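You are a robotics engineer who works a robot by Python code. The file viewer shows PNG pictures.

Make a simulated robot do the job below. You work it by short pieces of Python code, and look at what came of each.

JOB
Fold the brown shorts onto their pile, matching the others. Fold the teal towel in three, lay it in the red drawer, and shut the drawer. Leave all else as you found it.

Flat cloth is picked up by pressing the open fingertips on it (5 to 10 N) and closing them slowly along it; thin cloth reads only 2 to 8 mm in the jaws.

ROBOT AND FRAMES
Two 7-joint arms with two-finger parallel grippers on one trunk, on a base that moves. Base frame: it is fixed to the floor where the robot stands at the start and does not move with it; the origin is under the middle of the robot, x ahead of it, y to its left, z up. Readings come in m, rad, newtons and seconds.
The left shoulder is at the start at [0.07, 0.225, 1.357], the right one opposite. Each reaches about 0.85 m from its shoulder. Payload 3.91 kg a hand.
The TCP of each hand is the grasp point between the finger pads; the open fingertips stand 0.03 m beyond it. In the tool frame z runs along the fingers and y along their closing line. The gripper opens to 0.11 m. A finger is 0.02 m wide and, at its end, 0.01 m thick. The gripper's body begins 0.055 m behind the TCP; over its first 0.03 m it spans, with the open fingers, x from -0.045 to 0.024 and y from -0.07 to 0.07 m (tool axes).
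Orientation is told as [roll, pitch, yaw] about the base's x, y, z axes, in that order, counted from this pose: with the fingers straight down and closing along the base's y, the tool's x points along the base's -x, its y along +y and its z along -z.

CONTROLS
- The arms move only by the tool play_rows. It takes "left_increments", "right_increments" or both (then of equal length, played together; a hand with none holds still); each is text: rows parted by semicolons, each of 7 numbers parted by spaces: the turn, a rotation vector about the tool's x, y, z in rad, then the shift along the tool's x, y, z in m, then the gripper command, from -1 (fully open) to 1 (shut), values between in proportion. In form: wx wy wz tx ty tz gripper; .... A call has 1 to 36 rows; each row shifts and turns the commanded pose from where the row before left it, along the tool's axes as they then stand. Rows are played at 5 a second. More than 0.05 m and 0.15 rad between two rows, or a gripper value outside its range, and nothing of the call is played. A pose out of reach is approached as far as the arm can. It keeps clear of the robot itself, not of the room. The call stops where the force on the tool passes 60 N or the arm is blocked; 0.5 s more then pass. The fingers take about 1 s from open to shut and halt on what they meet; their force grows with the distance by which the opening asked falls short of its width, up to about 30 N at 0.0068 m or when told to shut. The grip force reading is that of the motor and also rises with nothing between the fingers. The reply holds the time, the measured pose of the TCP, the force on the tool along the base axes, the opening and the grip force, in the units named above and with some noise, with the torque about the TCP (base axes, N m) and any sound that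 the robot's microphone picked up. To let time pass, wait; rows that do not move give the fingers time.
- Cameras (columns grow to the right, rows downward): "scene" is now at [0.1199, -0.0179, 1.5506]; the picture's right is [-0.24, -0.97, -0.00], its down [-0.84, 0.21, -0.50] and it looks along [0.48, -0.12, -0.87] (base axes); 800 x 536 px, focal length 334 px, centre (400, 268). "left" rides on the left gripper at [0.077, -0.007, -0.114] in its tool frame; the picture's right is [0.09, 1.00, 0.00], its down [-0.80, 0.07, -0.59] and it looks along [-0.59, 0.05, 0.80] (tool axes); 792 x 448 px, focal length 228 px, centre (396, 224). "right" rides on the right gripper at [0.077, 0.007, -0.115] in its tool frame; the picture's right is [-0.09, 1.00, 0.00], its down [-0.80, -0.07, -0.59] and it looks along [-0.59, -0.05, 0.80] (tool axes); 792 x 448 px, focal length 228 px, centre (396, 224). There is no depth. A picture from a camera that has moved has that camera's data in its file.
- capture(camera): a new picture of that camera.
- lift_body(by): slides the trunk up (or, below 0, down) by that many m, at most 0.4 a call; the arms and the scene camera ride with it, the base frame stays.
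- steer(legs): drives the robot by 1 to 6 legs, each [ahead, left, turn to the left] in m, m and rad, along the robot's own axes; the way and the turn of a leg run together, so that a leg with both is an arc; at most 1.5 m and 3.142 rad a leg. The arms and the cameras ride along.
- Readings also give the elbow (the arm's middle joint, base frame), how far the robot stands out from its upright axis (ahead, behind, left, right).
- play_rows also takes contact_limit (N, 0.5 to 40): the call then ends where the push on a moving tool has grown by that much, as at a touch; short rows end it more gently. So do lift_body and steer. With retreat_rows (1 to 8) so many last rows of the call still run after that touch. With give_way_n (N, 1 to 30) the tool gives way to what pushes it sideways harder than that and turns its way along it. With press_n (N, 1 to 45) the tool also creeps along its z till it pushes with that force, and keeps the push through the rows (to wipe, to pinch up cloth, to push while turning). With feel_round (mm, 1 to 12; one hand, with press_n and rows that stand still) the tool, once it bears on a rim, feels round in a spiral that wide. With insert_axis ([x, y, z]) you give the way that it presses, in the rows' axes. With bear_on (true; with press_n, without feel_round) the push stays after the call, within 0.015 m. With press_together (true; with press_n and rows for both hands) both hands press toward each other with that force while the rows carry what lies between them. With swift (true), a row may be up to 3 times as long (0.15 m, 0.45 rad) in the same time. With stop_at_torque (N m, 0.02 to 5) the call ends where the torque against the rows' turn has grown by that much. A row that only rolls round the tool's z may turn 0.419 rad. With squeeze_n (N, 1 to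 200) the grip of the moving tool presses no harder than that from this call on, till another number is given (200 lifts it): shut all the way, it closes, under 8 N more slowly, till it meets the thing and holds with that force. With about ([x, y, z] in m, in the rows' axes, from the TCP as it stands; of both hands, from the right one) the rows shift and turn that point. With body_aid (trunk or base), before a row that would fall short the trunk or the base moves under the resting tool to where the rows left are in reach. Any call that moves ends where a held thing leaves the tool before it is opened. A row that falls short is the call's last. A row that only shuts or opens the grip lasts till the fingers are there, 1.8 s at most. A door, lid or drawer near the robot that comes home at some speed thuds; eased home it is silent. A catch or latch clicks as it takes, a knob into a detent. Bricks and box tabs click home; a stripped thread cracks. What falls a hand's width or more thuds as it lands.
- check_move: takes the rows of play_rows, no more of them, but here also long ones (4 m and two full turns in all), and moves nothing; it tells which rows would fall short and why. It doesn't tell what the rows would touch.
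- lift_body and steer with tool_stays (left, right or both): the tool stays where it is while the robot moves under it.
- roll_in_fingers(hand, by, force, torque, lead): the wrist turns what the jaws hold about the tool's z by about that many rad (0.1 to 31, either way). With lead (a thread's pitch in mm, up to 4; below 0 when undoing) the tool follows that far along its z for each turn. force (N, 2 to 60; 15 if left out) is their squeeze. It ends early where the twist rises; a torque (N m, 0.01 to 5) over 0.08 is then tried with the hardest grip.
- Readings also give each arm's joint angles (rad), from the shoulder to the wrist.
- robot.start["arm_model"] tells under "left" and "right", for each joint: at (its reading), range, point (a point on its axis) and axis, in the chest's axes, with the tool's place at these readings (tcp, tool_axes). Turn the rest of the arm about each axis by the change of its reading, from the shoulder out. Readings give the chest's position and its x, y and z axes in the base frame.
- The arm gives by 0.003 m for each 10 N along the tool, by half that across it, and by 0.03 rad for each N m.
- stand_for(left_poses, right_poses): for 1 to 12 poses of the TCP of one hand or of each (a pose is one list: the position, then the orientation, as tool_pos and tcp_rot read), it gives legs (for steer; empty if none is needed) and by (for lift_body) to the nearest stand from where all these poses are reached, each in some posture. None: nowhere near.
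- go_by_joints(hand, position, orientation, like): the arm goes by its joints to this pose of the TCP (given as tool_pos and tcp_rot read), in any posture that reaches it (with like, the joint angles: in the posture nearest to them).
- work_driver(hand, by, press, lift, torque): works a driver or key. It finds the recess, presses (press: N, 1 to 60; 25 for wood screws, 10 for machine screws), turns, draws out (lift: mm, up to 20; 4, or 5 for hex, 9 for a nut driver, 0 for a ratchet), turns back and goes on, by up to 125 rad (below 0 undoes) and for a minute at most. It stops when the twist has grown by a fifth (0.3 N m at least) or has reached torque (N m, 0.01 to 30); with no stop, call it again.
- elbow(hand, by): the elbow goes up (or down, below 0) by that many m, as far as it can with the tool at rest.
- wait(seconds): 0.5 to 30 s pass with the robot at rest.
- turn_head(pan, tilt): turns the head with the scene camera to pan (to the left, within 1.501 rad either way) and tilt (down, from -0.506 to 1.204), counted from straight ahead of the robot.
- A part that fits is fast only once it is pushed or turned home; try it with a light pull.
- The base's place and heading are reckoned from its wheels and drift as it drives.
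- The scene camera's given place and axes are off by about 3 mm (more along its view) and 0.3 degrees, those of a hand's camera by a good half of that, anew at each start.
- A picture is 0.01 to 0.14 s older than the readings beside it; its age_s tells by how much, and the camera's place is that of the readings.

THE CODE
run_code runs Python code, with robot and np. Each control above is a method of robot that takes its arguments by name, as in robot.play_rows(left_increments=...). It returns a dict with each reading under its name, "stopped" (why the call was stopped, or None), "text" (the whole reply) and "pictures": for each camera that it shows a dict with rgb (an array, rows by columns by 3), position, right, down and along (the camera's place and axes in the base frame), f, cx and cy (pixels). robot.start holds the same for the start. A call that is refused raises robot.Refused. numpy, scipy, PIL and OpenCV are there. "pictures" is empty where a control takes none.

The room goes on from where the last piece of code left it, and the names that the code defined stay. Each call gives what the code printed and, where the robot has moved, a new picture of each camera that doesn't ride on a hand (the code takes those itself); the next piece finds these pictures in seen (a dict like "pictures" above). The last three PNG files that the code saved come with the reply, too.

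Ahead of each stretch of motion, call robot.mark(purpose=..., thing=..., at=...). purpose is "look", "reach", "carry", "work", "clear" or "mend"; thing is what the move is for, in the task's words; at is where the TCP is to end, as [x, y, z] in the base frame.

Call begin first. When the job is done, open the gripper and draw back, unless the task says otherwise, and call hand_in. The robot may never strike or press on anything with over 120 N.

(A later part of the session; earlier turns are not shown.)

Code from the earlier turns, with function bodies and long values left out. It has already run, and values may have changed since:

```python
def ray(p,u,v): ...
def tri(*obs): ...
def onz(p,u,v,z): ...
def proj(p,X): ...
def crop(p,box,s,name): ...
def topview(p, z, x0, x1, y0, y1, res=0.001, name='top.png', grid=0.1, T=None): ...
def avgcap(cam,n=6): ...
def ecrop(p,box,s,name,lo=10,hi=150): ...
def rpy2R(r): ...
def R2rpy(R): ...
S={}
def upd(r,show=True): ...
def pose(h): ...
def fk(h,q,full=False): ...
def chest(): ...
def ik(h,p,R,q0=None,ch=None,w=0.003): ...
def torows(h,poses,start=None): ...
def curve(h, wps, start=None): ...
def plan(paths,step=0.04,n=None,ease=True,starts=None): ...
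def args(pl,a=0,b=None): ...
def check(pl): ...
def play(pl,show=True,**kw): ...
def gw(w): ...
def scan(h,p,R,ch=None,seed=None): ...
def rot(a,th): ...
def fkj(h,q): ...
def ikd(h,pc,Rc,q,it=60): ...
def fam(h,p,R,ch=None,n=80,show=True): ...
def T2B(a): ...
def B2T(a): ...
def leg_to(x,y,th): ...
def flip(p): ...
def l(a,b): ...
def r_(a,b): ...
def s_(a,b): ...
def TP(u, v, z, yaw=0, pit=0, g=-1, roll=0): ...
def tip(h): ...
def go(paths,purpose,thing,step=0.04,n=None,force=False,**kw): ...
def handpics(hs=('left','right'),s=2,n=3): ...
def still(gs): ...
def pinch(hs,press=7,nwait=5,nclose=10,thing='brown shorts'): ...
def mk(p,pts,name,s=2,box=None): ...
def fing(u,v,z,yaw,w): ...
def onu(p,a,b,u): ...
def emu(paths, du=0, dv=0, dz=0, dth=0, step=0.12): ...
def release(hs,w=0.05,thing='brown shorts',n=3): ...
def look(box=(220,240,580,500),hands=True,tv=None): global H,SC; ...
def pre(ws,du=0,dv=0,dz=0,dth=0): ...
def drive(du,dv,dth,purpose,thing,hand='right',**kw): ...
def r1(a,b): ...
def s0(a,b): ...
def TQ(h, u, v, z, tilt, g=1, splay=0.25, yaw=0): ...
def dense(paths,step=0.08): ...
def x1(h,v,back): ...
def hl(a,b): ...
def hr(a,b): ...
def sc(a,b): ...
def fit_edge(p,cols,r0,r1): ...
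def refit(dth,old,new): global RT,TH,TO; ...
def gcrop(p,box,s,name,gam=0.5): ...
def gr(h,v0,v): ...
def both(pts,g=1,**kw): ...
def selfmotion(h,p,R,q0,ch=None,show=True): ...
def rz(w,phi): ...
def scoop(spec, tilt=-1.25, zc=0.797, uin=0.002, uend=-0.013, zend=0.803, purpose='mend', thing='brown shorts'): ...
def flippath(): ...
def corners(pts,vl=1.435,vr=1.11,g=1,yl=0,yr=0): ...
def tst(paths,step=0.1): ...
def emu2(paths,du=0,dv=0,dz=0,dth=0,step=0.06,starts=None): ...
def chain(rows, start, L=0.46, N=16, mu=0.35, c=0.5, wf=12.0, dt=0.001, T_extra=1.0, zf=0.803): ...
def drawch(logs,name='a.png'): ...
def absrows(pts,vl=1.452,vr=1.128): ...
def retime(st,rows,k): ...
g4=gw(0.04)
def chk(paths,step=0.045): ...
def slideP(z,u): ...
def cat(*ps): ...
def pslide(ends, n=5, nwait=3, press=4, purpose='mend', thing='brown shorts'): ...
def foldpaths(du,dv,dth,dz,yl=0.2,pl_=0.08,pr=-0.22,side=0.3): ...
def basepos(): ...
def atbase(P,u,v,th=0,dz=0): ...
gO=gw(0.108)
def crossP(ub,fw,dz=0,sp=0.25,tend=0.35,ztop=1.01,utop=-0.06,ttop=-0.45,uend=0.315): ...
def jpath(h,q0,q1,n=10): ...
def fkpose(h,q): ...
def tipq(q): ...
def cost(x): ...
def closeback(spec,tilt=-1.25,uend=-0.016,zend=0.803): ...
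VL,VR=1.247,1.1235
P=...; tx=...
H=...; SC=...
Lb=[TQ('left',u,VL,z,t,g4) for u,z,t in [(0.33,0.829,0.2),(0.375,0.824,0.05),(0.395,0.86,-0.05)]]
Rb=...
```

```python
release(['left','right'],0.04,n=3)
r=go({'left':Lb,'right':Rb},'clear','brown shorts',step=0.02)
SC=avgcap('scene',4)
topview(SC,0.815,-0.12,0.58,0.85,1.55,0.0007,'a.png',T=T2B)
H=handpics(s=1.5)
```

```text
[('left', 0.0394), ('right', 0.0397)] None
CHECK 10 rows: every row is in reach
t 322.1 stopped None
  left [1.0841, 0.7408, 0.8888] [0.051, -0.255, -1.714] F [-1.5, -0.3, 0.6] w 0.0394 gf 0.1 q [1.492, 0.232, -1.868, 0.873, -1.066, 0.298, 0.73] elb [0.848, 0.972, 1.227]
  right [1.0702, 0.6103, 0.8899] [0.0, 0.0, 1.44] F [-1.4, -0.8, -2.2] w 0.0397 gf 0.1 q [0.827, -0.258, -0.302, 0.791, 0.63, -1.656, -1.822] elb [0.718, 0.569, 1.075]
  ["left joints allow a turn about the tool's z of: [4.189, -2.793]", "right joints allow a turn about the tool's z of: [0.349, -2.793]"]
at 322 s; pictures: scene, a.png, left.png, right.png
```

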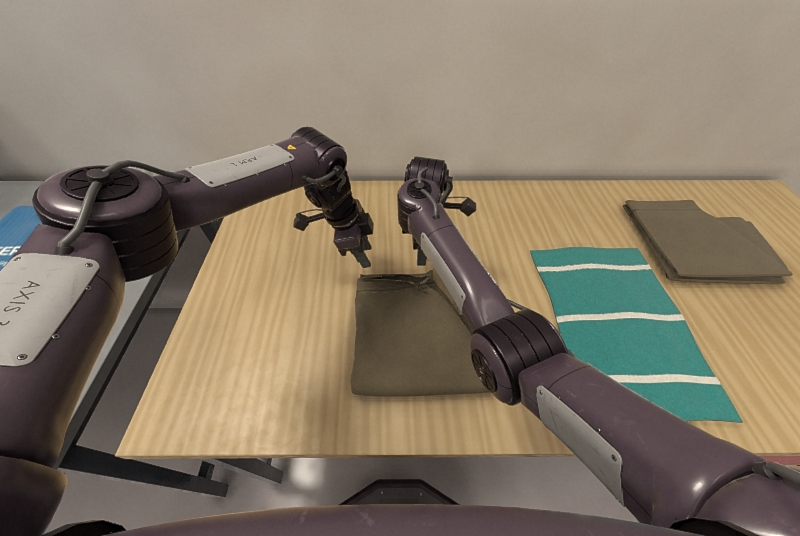

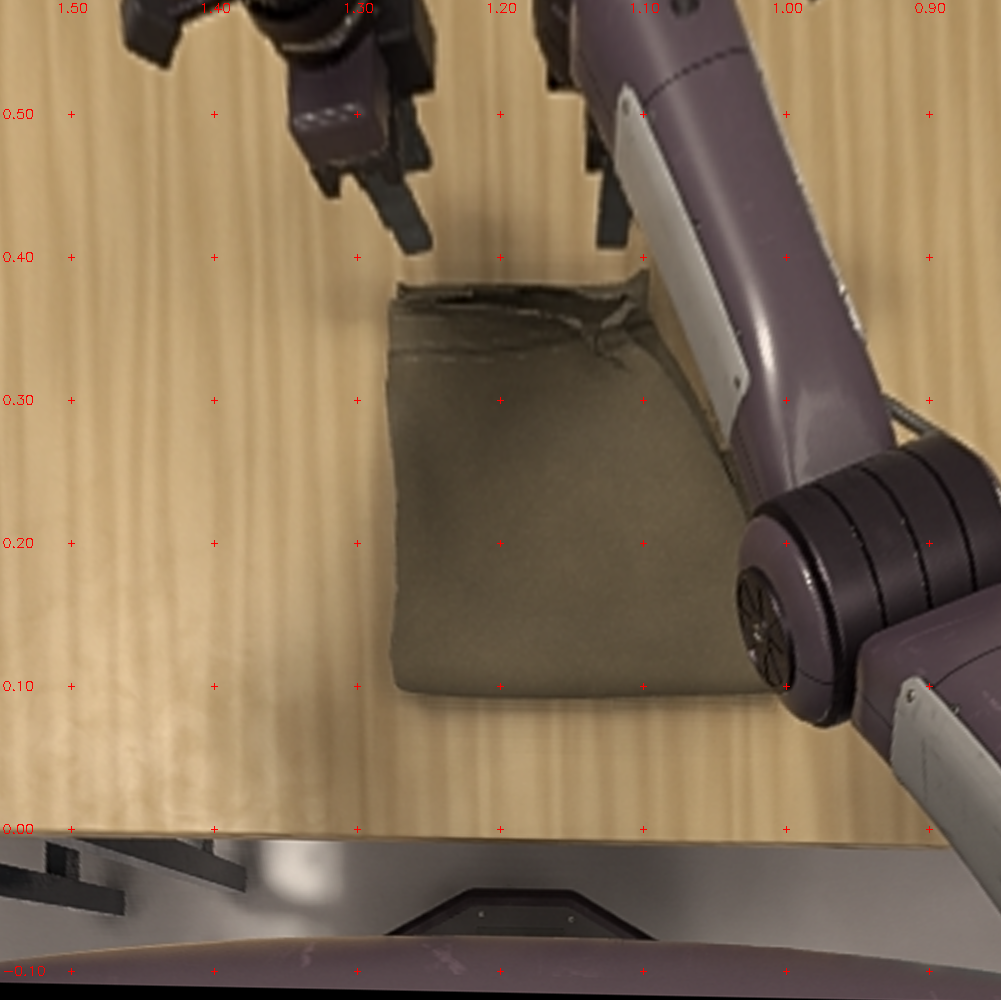

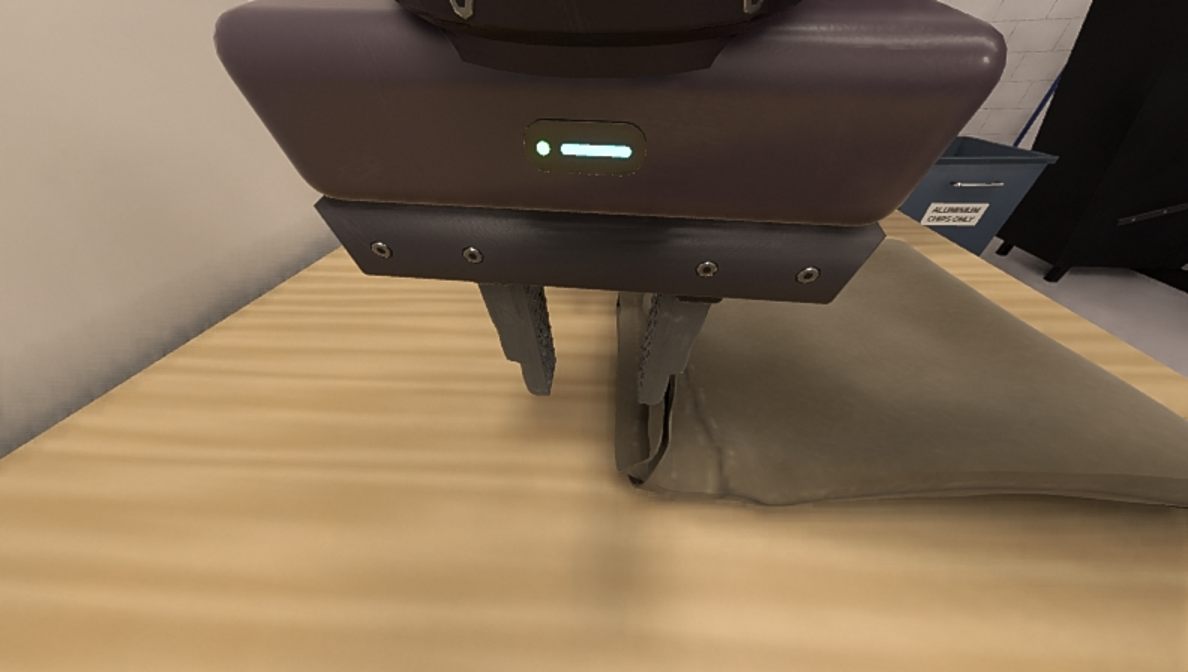

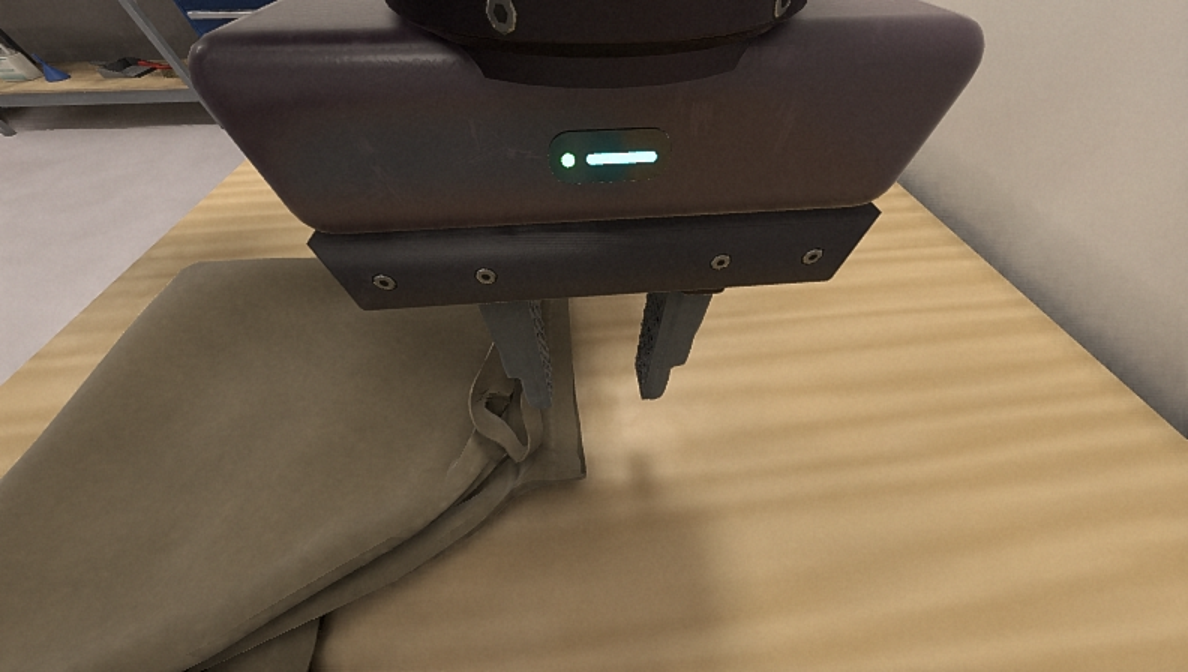

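```python
HR=flip(avgcap('right',6))
ecrop(HR,(270,200,420,370),6,'a.png',30,150)
topview(HR,0.82,0.28,0.42,1.04,1.26,0.0002,'b.png',0.02,T=T2B)
ecrop(SC,(345,255,465,315),11,'c.png',10,140)
```

```text
at 322 s; pictures: a.png, b.png, c.png
```

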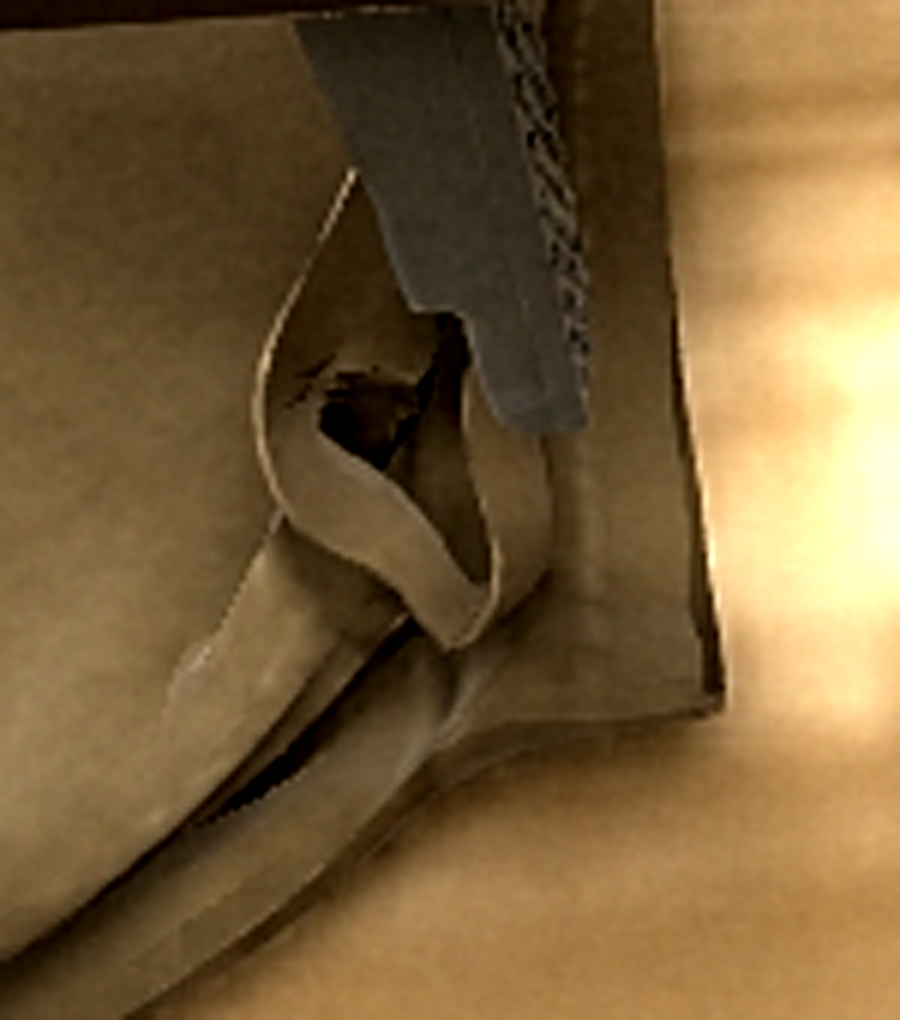

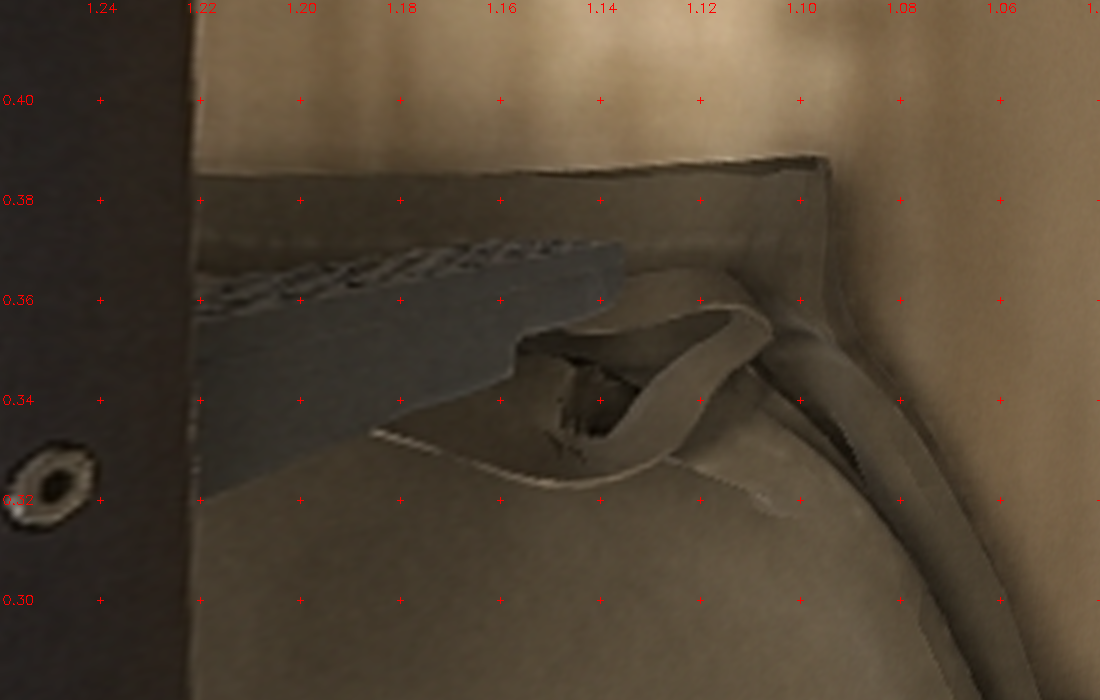

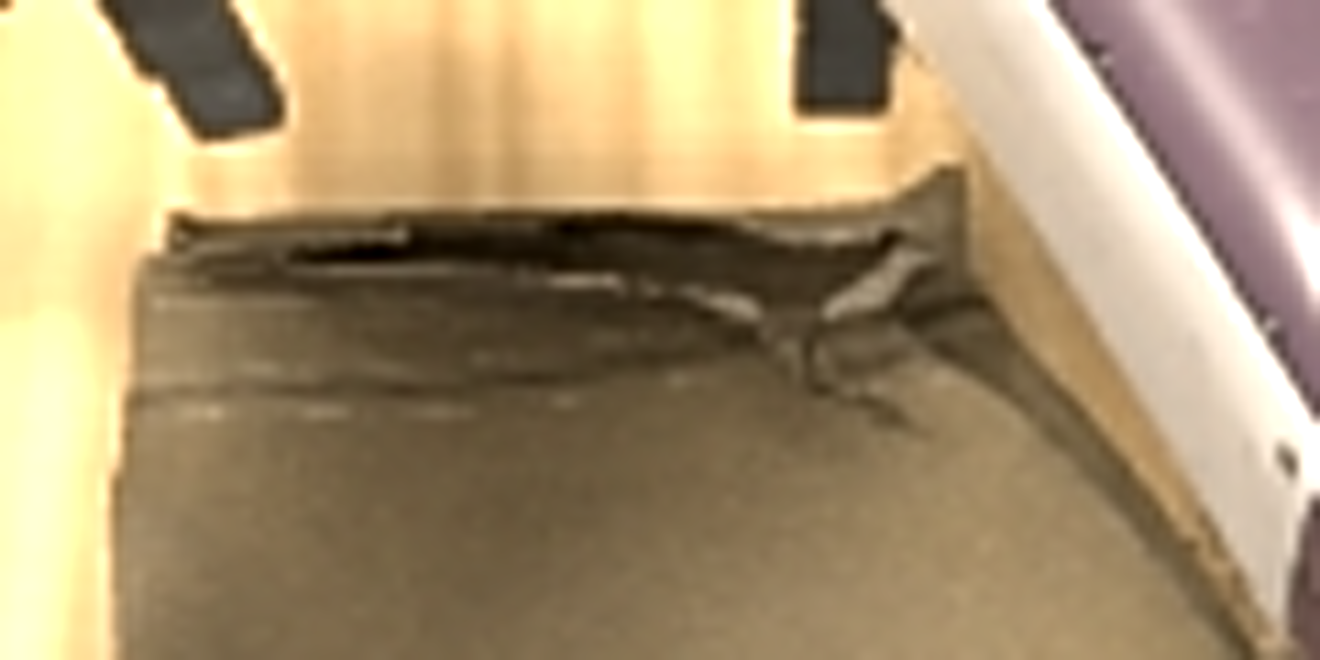

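```python
for tl,sp in [(-0.2,0.0),(-0.1,-0.1),(0,0)]:
    Rb=[TQ('right',u,v,z,tl,g,splay=sp) for u,v,z,g in [(0.34,1.13,0.875,0.9),(0.29,1.135,0.845,1),(0.30,1.133,0.818,1),(0.34,1.128,0.814,1),(0.385,1.122,0.814,1),(0.395,1.11,0.86,1)]]
    n_,tx=chk({'right':Rb},step=0.025);print(tx)
    if 'every row' in tx: break
r=go({'right':Rb},'work','brown shorts',step=0.025)
SC=avgcap('scene',4)
topview(SC,0.815,-0.12,0.58,0.85,1.55,0.0007,'a.png',T=T2B)
H=handpics(s=1.5)
```

```text
every row is in reach
CHECK 14 rows: every row is in reach
t 325.3 stopped None
  left [1.0843, 0.7409, 0.8886] [0.051, -0.255, -1.712] F [-1.3, -0.8, 0.8] w 0.0394 gf 0.1 q [1.491, 0.23, -1.868, 0.867, -1.066, 0.3, 0.728] elb [0.848, 0.972, 1.227]
  right [1.0615, 0.5976, 0.8905] [-0.204, 0.002, 1.442] F [1.5, -1.0, -1.9] w 0.0 gf 23.1 q [0.604, -0.157, -0.368, 1.161, 0.459, -1.583, -1.649] elb [0.672, 0.547, 1.025]
  ["right joints allow a turn about the tool's z of: [0.873, -4.189]"]
at 325 s; pictures: scene, a.png, left.png, right.png
```

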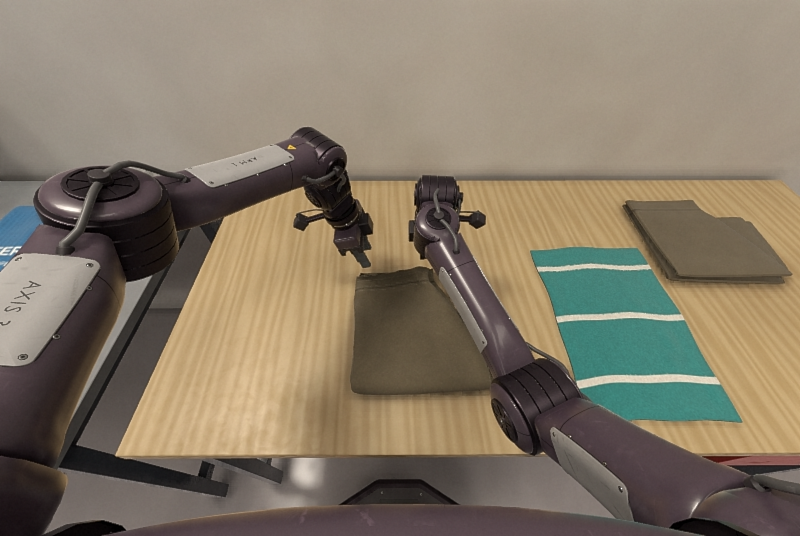

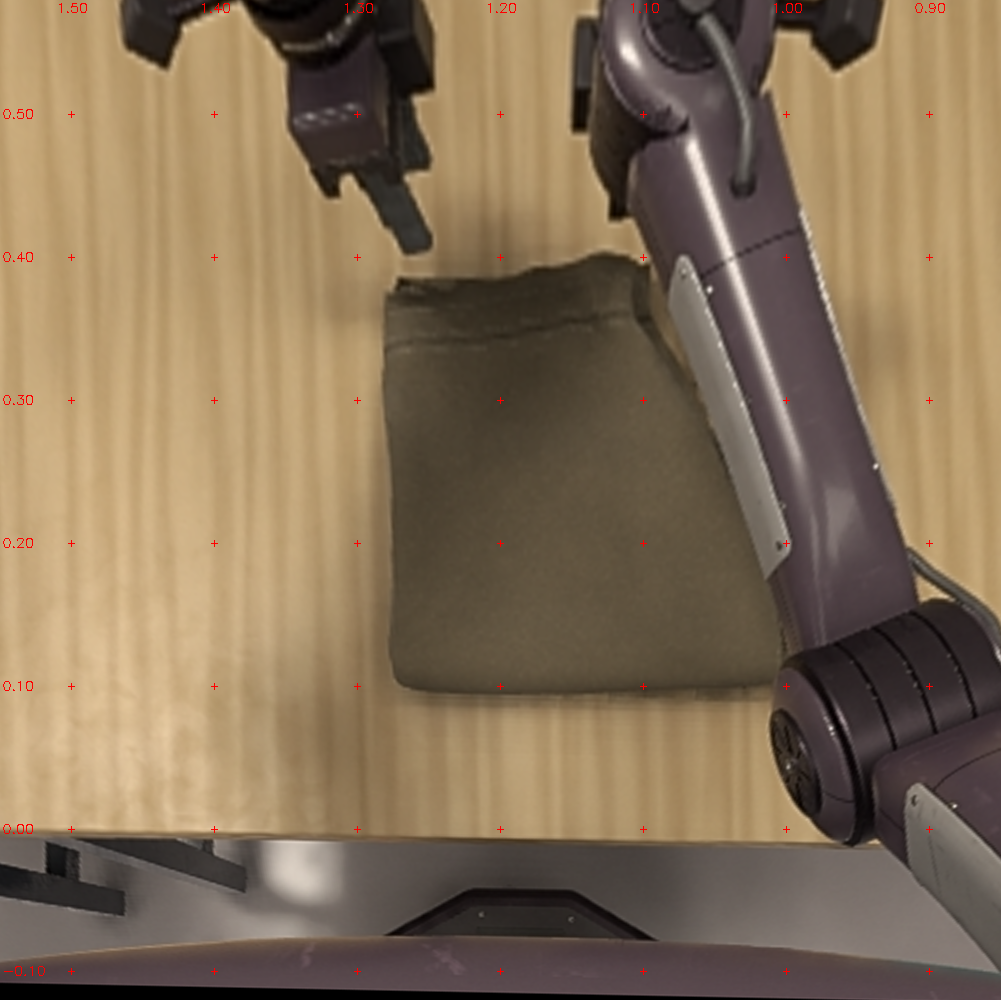

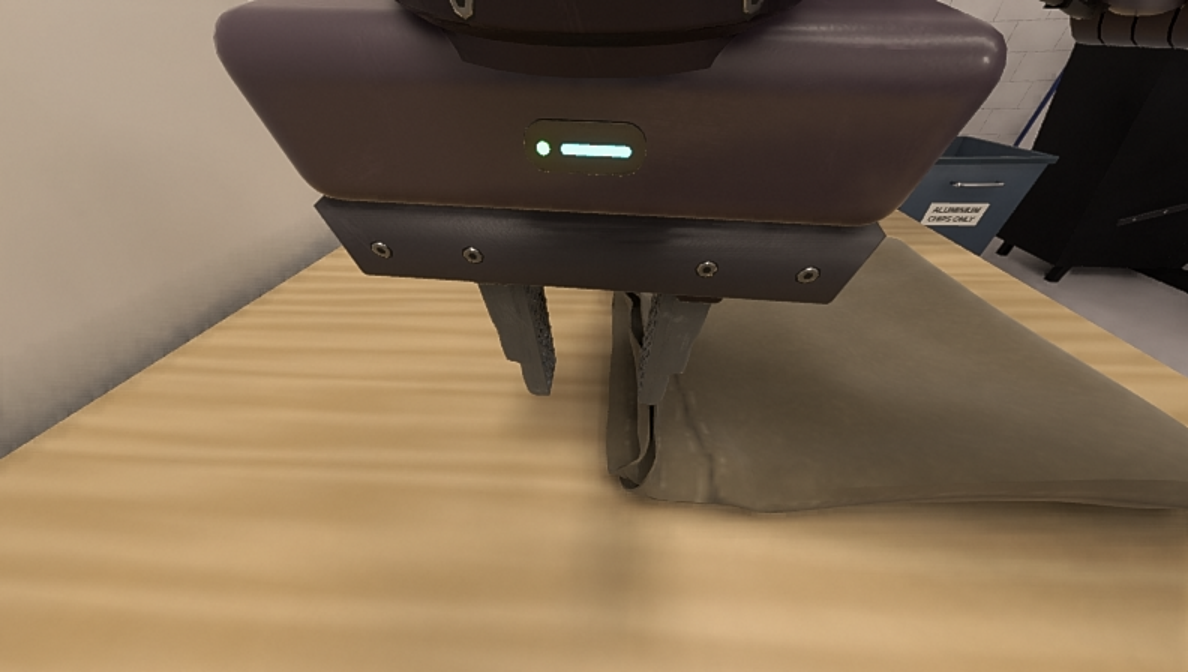

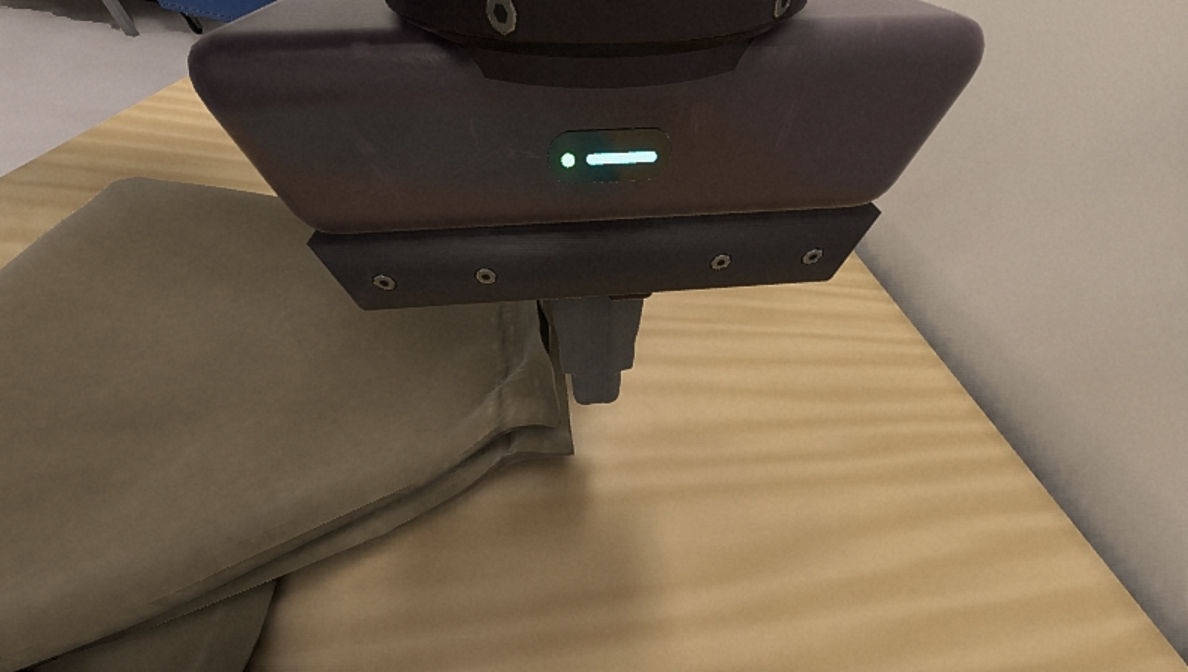

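```python
PL,PR=1.225,1.045
def pressP(u,z,g=g4,t=0.0): return {'left':[TQ('left',u,PL,z,t,g,splay=0.0)],'right':[TQ('right',u,PR,z,t,g,splay=0.0)]}
GL,GR=1.243,1.025
def gP(pts,g=1,sp=0.1,dv=0,vl=None,vr=None): return {'left':[TQ('left',u,(vl or GL)+dv,z,t,g,splay=sp) for u,z,t in pts],'right':[TQ('right',u,(vr or GR)+dv,z,t,g,splay=sp) for u,z,t in pts]}
b=basepos();print(b)
for ub,vb in [(-0.46,1.135),(-0.50,1.135)]:
    A=cat(pressP(0.175,0.85),pressP(0.175,0.815),pressP(0.031,0.815))
    print(ub,chk(atbase(A,ub,vb)))
    for mid in [[(0.02,0.87,-0.1),(-0.07,0.87,-0.7)],[(0.02,0.90,-0.5),(-0.07,0.89,-1.0)],[(0.04,0.92,-0.7),(-0.06,0.90,-1.2)]]:
        B=gP(mid+[(-0.10,0.81,-1.25),(0.0,0.805,-1.25),(0.05,1.0,-1.1),(0.1,1.13,-1.1)],g=gO)
        print('  ',mid,chk(atbase(cat(A,B),ub,vb))[1][:330])
```

```text
(np.float64(-0.23946192144629574), np.float64(1.1848559752118806), -0.016499999999999987)
-0.46 (8, 'every row is in reach')
   [(0.02, 0.87, -0.1), (-0.07, 0.87, -0.7)] left hand would fall short: row 26 (row 26: joint 3, 5 at its end (1 is at the shoulder); short by 0.027 m and 0.035 rad; another posture of the arm reaches the last pose; with body_aid the robot looks for a place from which the rows are in reach)
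   [(0.02, 0.9, -0.5), (-0.07, 0.89, -1.0)] left hand would fall short: row 25 (row 25: joint 3, 5 at its end (1 is at the shoulder); short by 0.008 m and 0.017 rad; another posture of the arm reaches the last pose; with body_aid the robot looks for a place from which the rows are in reach)
   [(0.04, 0.92, -0.7), (-0.06, 0.9, -1.2)] left hand would fall short: row 14, 15, 16 (row 14: joint 3, 5 at its end (1 is at the shoulder); short by 0.006 m and 0.0 rad; another posture of the arm reaches the last pose; with body_aid the robot looks for a place from which the rows are in reach)
-0.5 (8, 'left hand would fall short: row 3, 4 (row 3: joint 3 at its end (1 is at the shoulder); short by 0.01 m and 0.087 rad; another posture of the arm reaches the last pose; with body_aid the robot looks for a place from which the rows are in reach)')
   [(0.02, 0.87, -0.1), (-0.07, 0.87, -0.7)] left hand would fall short: row 3, 4 (row 3: joint 3 at its end (1 is at the shoulder); short by 0.007 m and 0.035 rad; another posture of the arm reaches the last pose; with body_aid the robot looks for a place from which the rows are in reach)
   [(0.02, 0.9, -0.5), (-0.07, 0.89, -1.0)] left hand would fall short: row 3, 4 (row 3: joint 3 at its end (1 is at the shoulder); short by 0.006 m and 0.035 rad; another posture of the arm reaches the last pose; with body_aid the robot looks for a place from which the rows are in reach)
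   [(0.04, 0.92, -0.7), (-0.06, 0.9, -1.2)] left hand would fall short: row 2 (row 2: joint 3 at its end (1 is at the shoulder); short by 0.017 m and 0.087 rad; another posture of the arm reaches the last pose; with body_aid the robot looks for a place from which the rows are in reach)
at 325 s; pictures: scene
```

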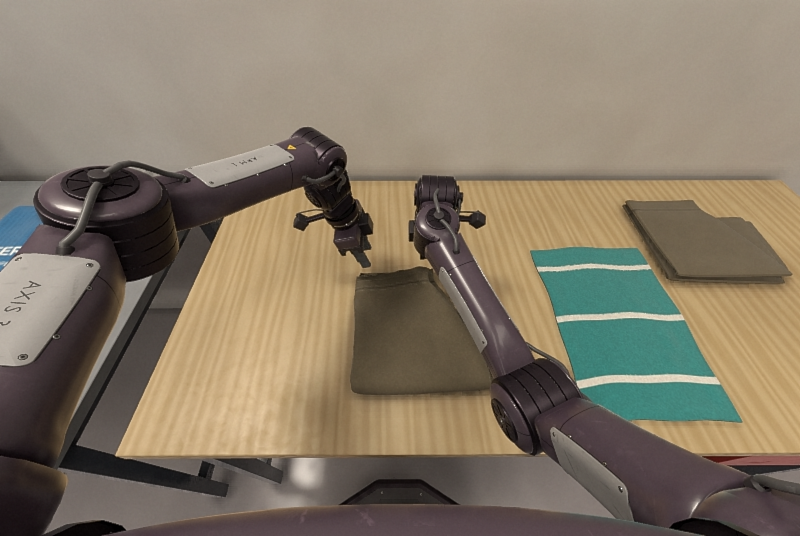

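```python
ub,vb=-0.46,1.135
for t in [-0.35,-0.5,-0.7]:
    A=cat(pressP(0.16,0.86,1,t),pressP(0.16,0.815,1,t),pressP(0.016,0.815,1,t))
    w=atbase(pressP(0.16,0.86,1,t),ub,vb)['left'][0]
    print('tilt',t);res=selfmotion('left',w[0],w[1],S['left_joint angles'])
    for mid in [[(0.01,0.87,t),(-0.07,0.87,-0.9)],[(0.04,0.92,-0.8),(-0.06,0.90,-1.2)]]:
        B=gP(mid+[(-0.10,0.81,-1.25),(0.0,0.805,-1.25),(0.05,1.0,-1.1),(0.1,1.13,-1.1)],g=gO)
        print('  ',mid,chk(atbase(cat(A,B),ub,vb))[1][:200])
```

```text
tilt -0.35
  end 27 [ 1.87  0.07 -2.56  1.38 -0.59  0.11  1.4 ] [0.84 0.93 1.33] max z 1.33
  end 156 [ 0.55 -0.4  -0.13  1.19  1.29 -1.19 -2.62] [0.69 0.83 1.03] max z 1.23
   [(0.01, 0.87, -0.35), (-0.07, 0.87, -0.9)] left hand would fall short: row 24 (row 24: joint 3, 5 at its end (1 is at the shoulder); short by 0.004 m and 0.0 rad; another posture of the arm reaches the last pose; with body_aid the robot looks 
   [(0.04, 0.92, -0.8), (-0.06, 0.9, -1.2)] every row is in reach
tilt -0.5
  end 26 [ 1.87  0.1  -2.55  1.49 -0.57 -0.13  1.43] [0.84 0.94 1.33] max z 1.33
  end 138 [ 0.37 -0.4  -0.16  1.39  1.07 -1.09 -2.46] [0.65 0.83 1.01] max z 1.23
   [(0.01, 0.87, -0.5), (-0.07, 0.87, -0.9)] every row is in reach
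   [(0.04, 0.92, -0.8), (-0.06, 0.9, -1.2)] every row is in reach
tilt -0.7
  end 25 [ 1.84  0.11 -2.55  1.59 -0.55 -0.44  1.46] [0.84 0.95 1.32] max z 1.32
  end 117 [ 0.17 -0.4  -0.18  1.56  0.75 -0.91 -2.25] [0.6  0.84 0.99] max z 1.22
   [(0.01, 0.87, -0.7), (-0.07, 0.87, -0.9)] every row is in reach
   [(0.04, 0.92, -0.8), (-0.06, 0.9, -1.2)] every row is in reach
at 325 s; pictures: scene
```

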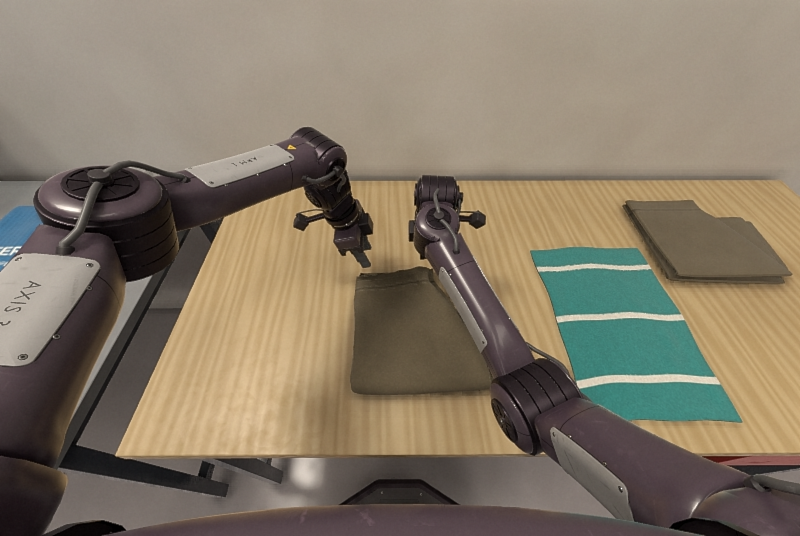

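```python
b=basepos()
r=drive(-0.46-b[0],1.135-b[1],-b[2],'reach','brown shorts')
r=go(pressP(0.165,0.85,1,-0.45),'reach','brown shorts',step=0.03)
SC=avgcap('scene',4)
topview(SC,0.815,-0.12,0.58,0.85,1.55,0.0007,'a.png',T=T2B)
H=handpics(s=1.5)
print(tip('left'),tip('right'))
```

```text
t 327.7 stopped None
  left [0.8613, 0.7255, 0.8887] [0.051, -0.255, -1.7] F [-0.3, -0.2, 0.2] w 0.0394 gf 0.1 q [1.491, 0.229, -1.869, 0.866, -1.066, 0.3, 0.728] elb [0.622, 0.953, 1.227]
  right [0.8401, 0.5818, 0.89] [-0.204, 0.002, 1.454] F [-0.4, -1.6, -1.1] w 0.0 gf 23.4 q [0.604, -0.157, -0.367, 1.157, 0.459, -1.583, -1.649] elb [0.452, 0.527, 1.025]
base [-0.457  1.138  0.   ] -0.009
CHECK 8 rows: every row is in reach
t 330.4 stopped None
  left [0.8414, 0.7414, 0.8774] [0.447, -0.003, -1.693] F [-1.9, -0.3, 0.3] w 0.0 gf 21.9 q [1.503, 0.386, -1.925, 1.379, -0.935, -0.37, 0.972] elb [0.617, 1.0, 1.231]
  right [0.8184, 0.5638, 0.8782] [-0.452, -0.002, 1.447] F [0.2, 0.1, 0.1] w 0.0 gf 23.4 q [0.367, -0.07, -0.408, 1.447, 0.483, -1.367, -1.651] elb [0.39, 0.51, 0.985]
  ["left joints allow a turn about the tool's z of: [4.363, -4.887]", "right joints allow a turn about the tool's z of: [0.349, -4.363]"]
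[0.16502436 1.22454292 0.85034768] [0.16474934 1.04557512 0.85121279]
at 330 s; pictures: scene, a.png, left.png, right.png
```

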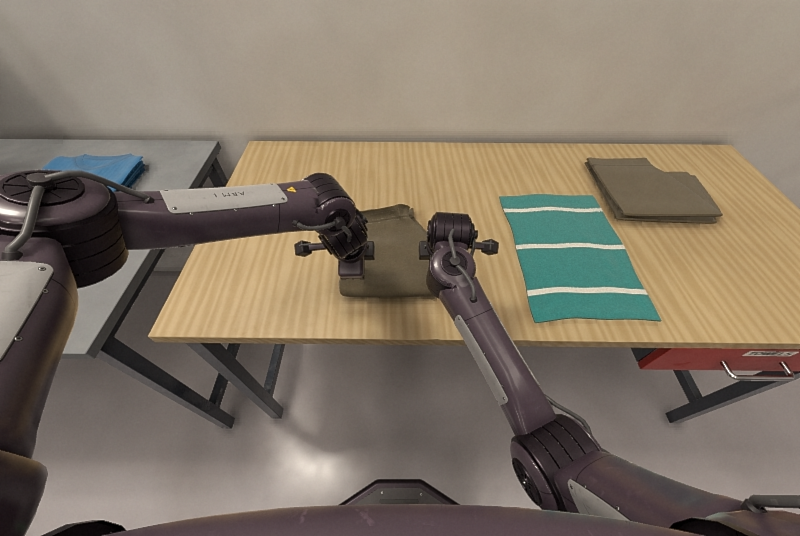

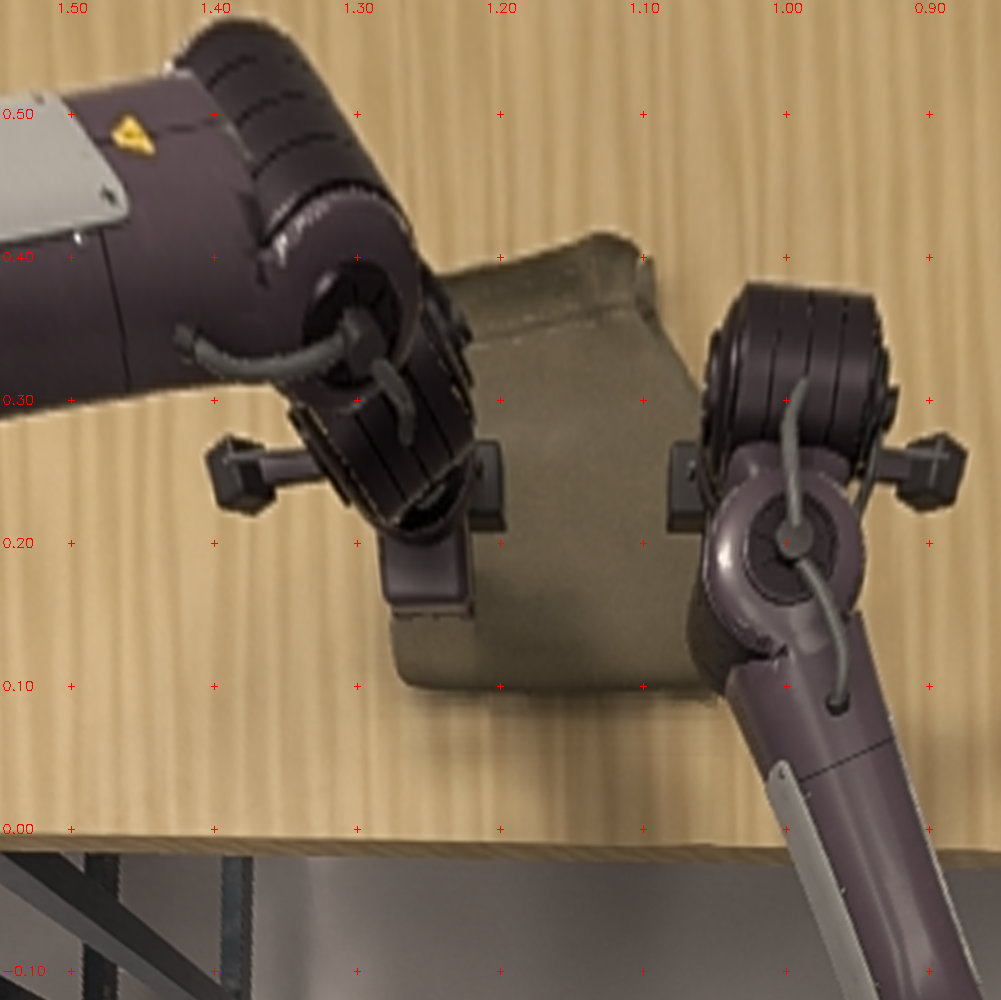

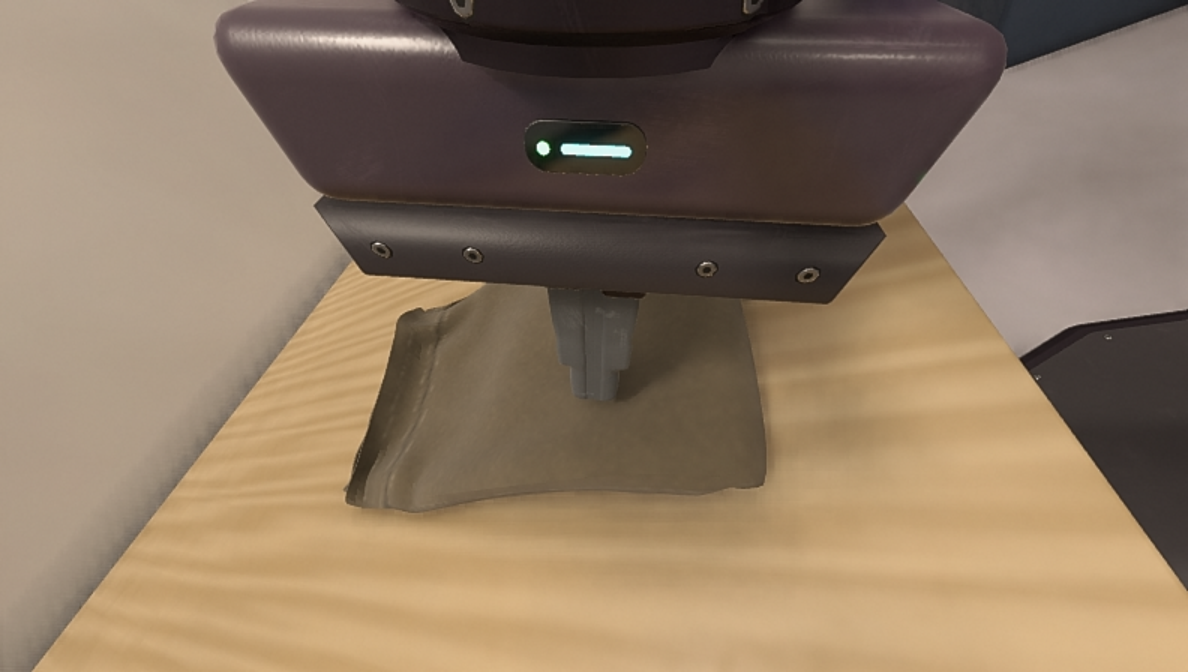

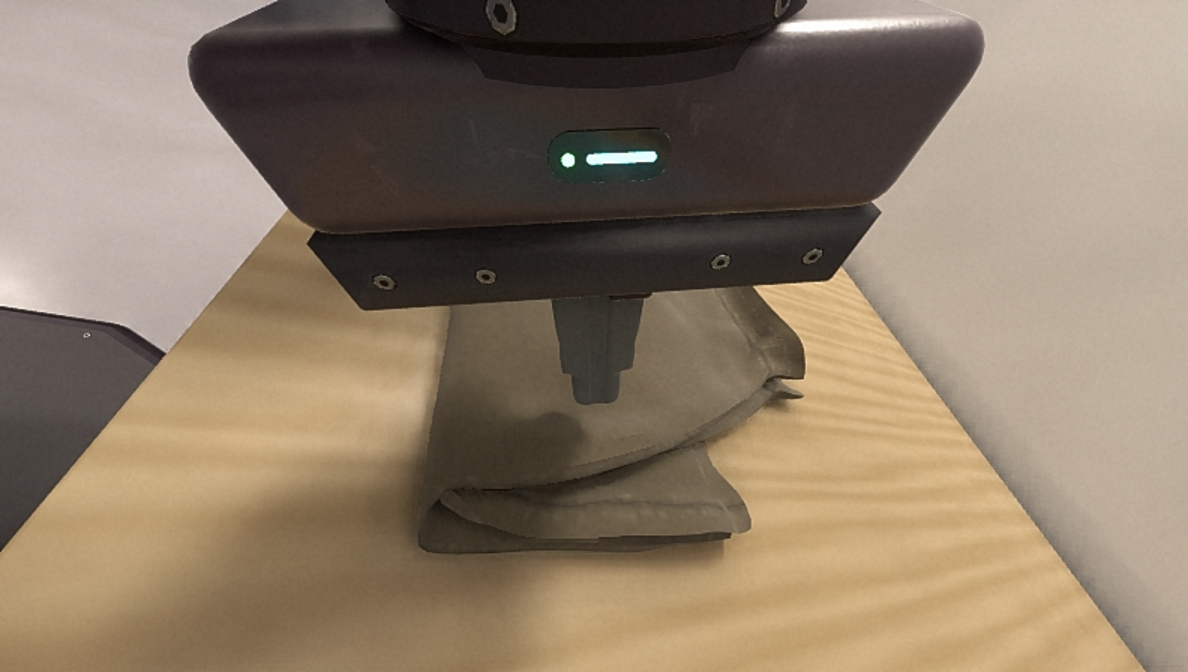

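```python
robot.mark(purpose='reach',thing='brown shorts',at=[float(x) for x in pose('left')[0]])
r=upd(robot.elbow(hand='left',by=-0.23))
r=go(pressP(0.165,0.822,1,-0.45),'reach','brown shorts',step=0.015,show=False)
r=pslide({'left':(-0.06,0.0),'right':(-0.06,0.0)},n=6,nwait=6,press=7,purpose='carry')
SC=avgcap('scene',4)
topview(SC,0.815,-0.12,0.58,0.85,1.55,0.0007,'a.png',T=T2B)
H=handpics(s=1.5)
```

```text
t 332.9 stopped None
  left [0.8414, 0.7415, 0.8778] [0.449, 0.004, -1.695] F [-1.7, 0.6, 0.6] w 0.0 gf 21.4 q [0.508, 0.164, -0.436, 1.412, -0.763, -1.332, -0.382] elb [0.487, 0.962, 1.006]
  right [0.8184, 0.564, 0.8778] [-0.452, -0.002, 1.447] F [-0.1, -1.2, -0.5] w 0.0 gf 23.4 q [0.368, -0.072, -0.408, 1.443, 0.482, -1.365, -1.651] elb [0.39, 0.51, 0.985]
CHECK 4 rows: every row is in reach
t 336.9 stopped None
  left [0.7912, 0.7479, 0.8383] [0.462, -0.007, -1.702] F [3.1, 0.6, 13.3] w 0.0 gf 21.8 q [0.368, 0.276, -0.546, 1.552, -0.651, -1.26, -0.356] elb [0.453, 0.998, 0.991]
  right [0.7749, 0.5698, 0.8378] [-0.477, -0.002, 1.443] F [6.2, -1.4, 20.5] w 0.0 gf 23.1 q [0.206, -0.033, -0.445, 1.536, 0.485, -1.265, -1.62] elb [0.344, 0.505, 0.967]
  ["left joints allow a turn about the tool's z of: [4.363, -2.967]", "right joints allow a turn about the tool's z of: [0.349, -4.363]"]
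left tip [0.1148 1.2244 0.8114]
right tip [0.1215 1.046  0.8111]
at 337 s; pictures: scene, a.png, left.png, right.png
```

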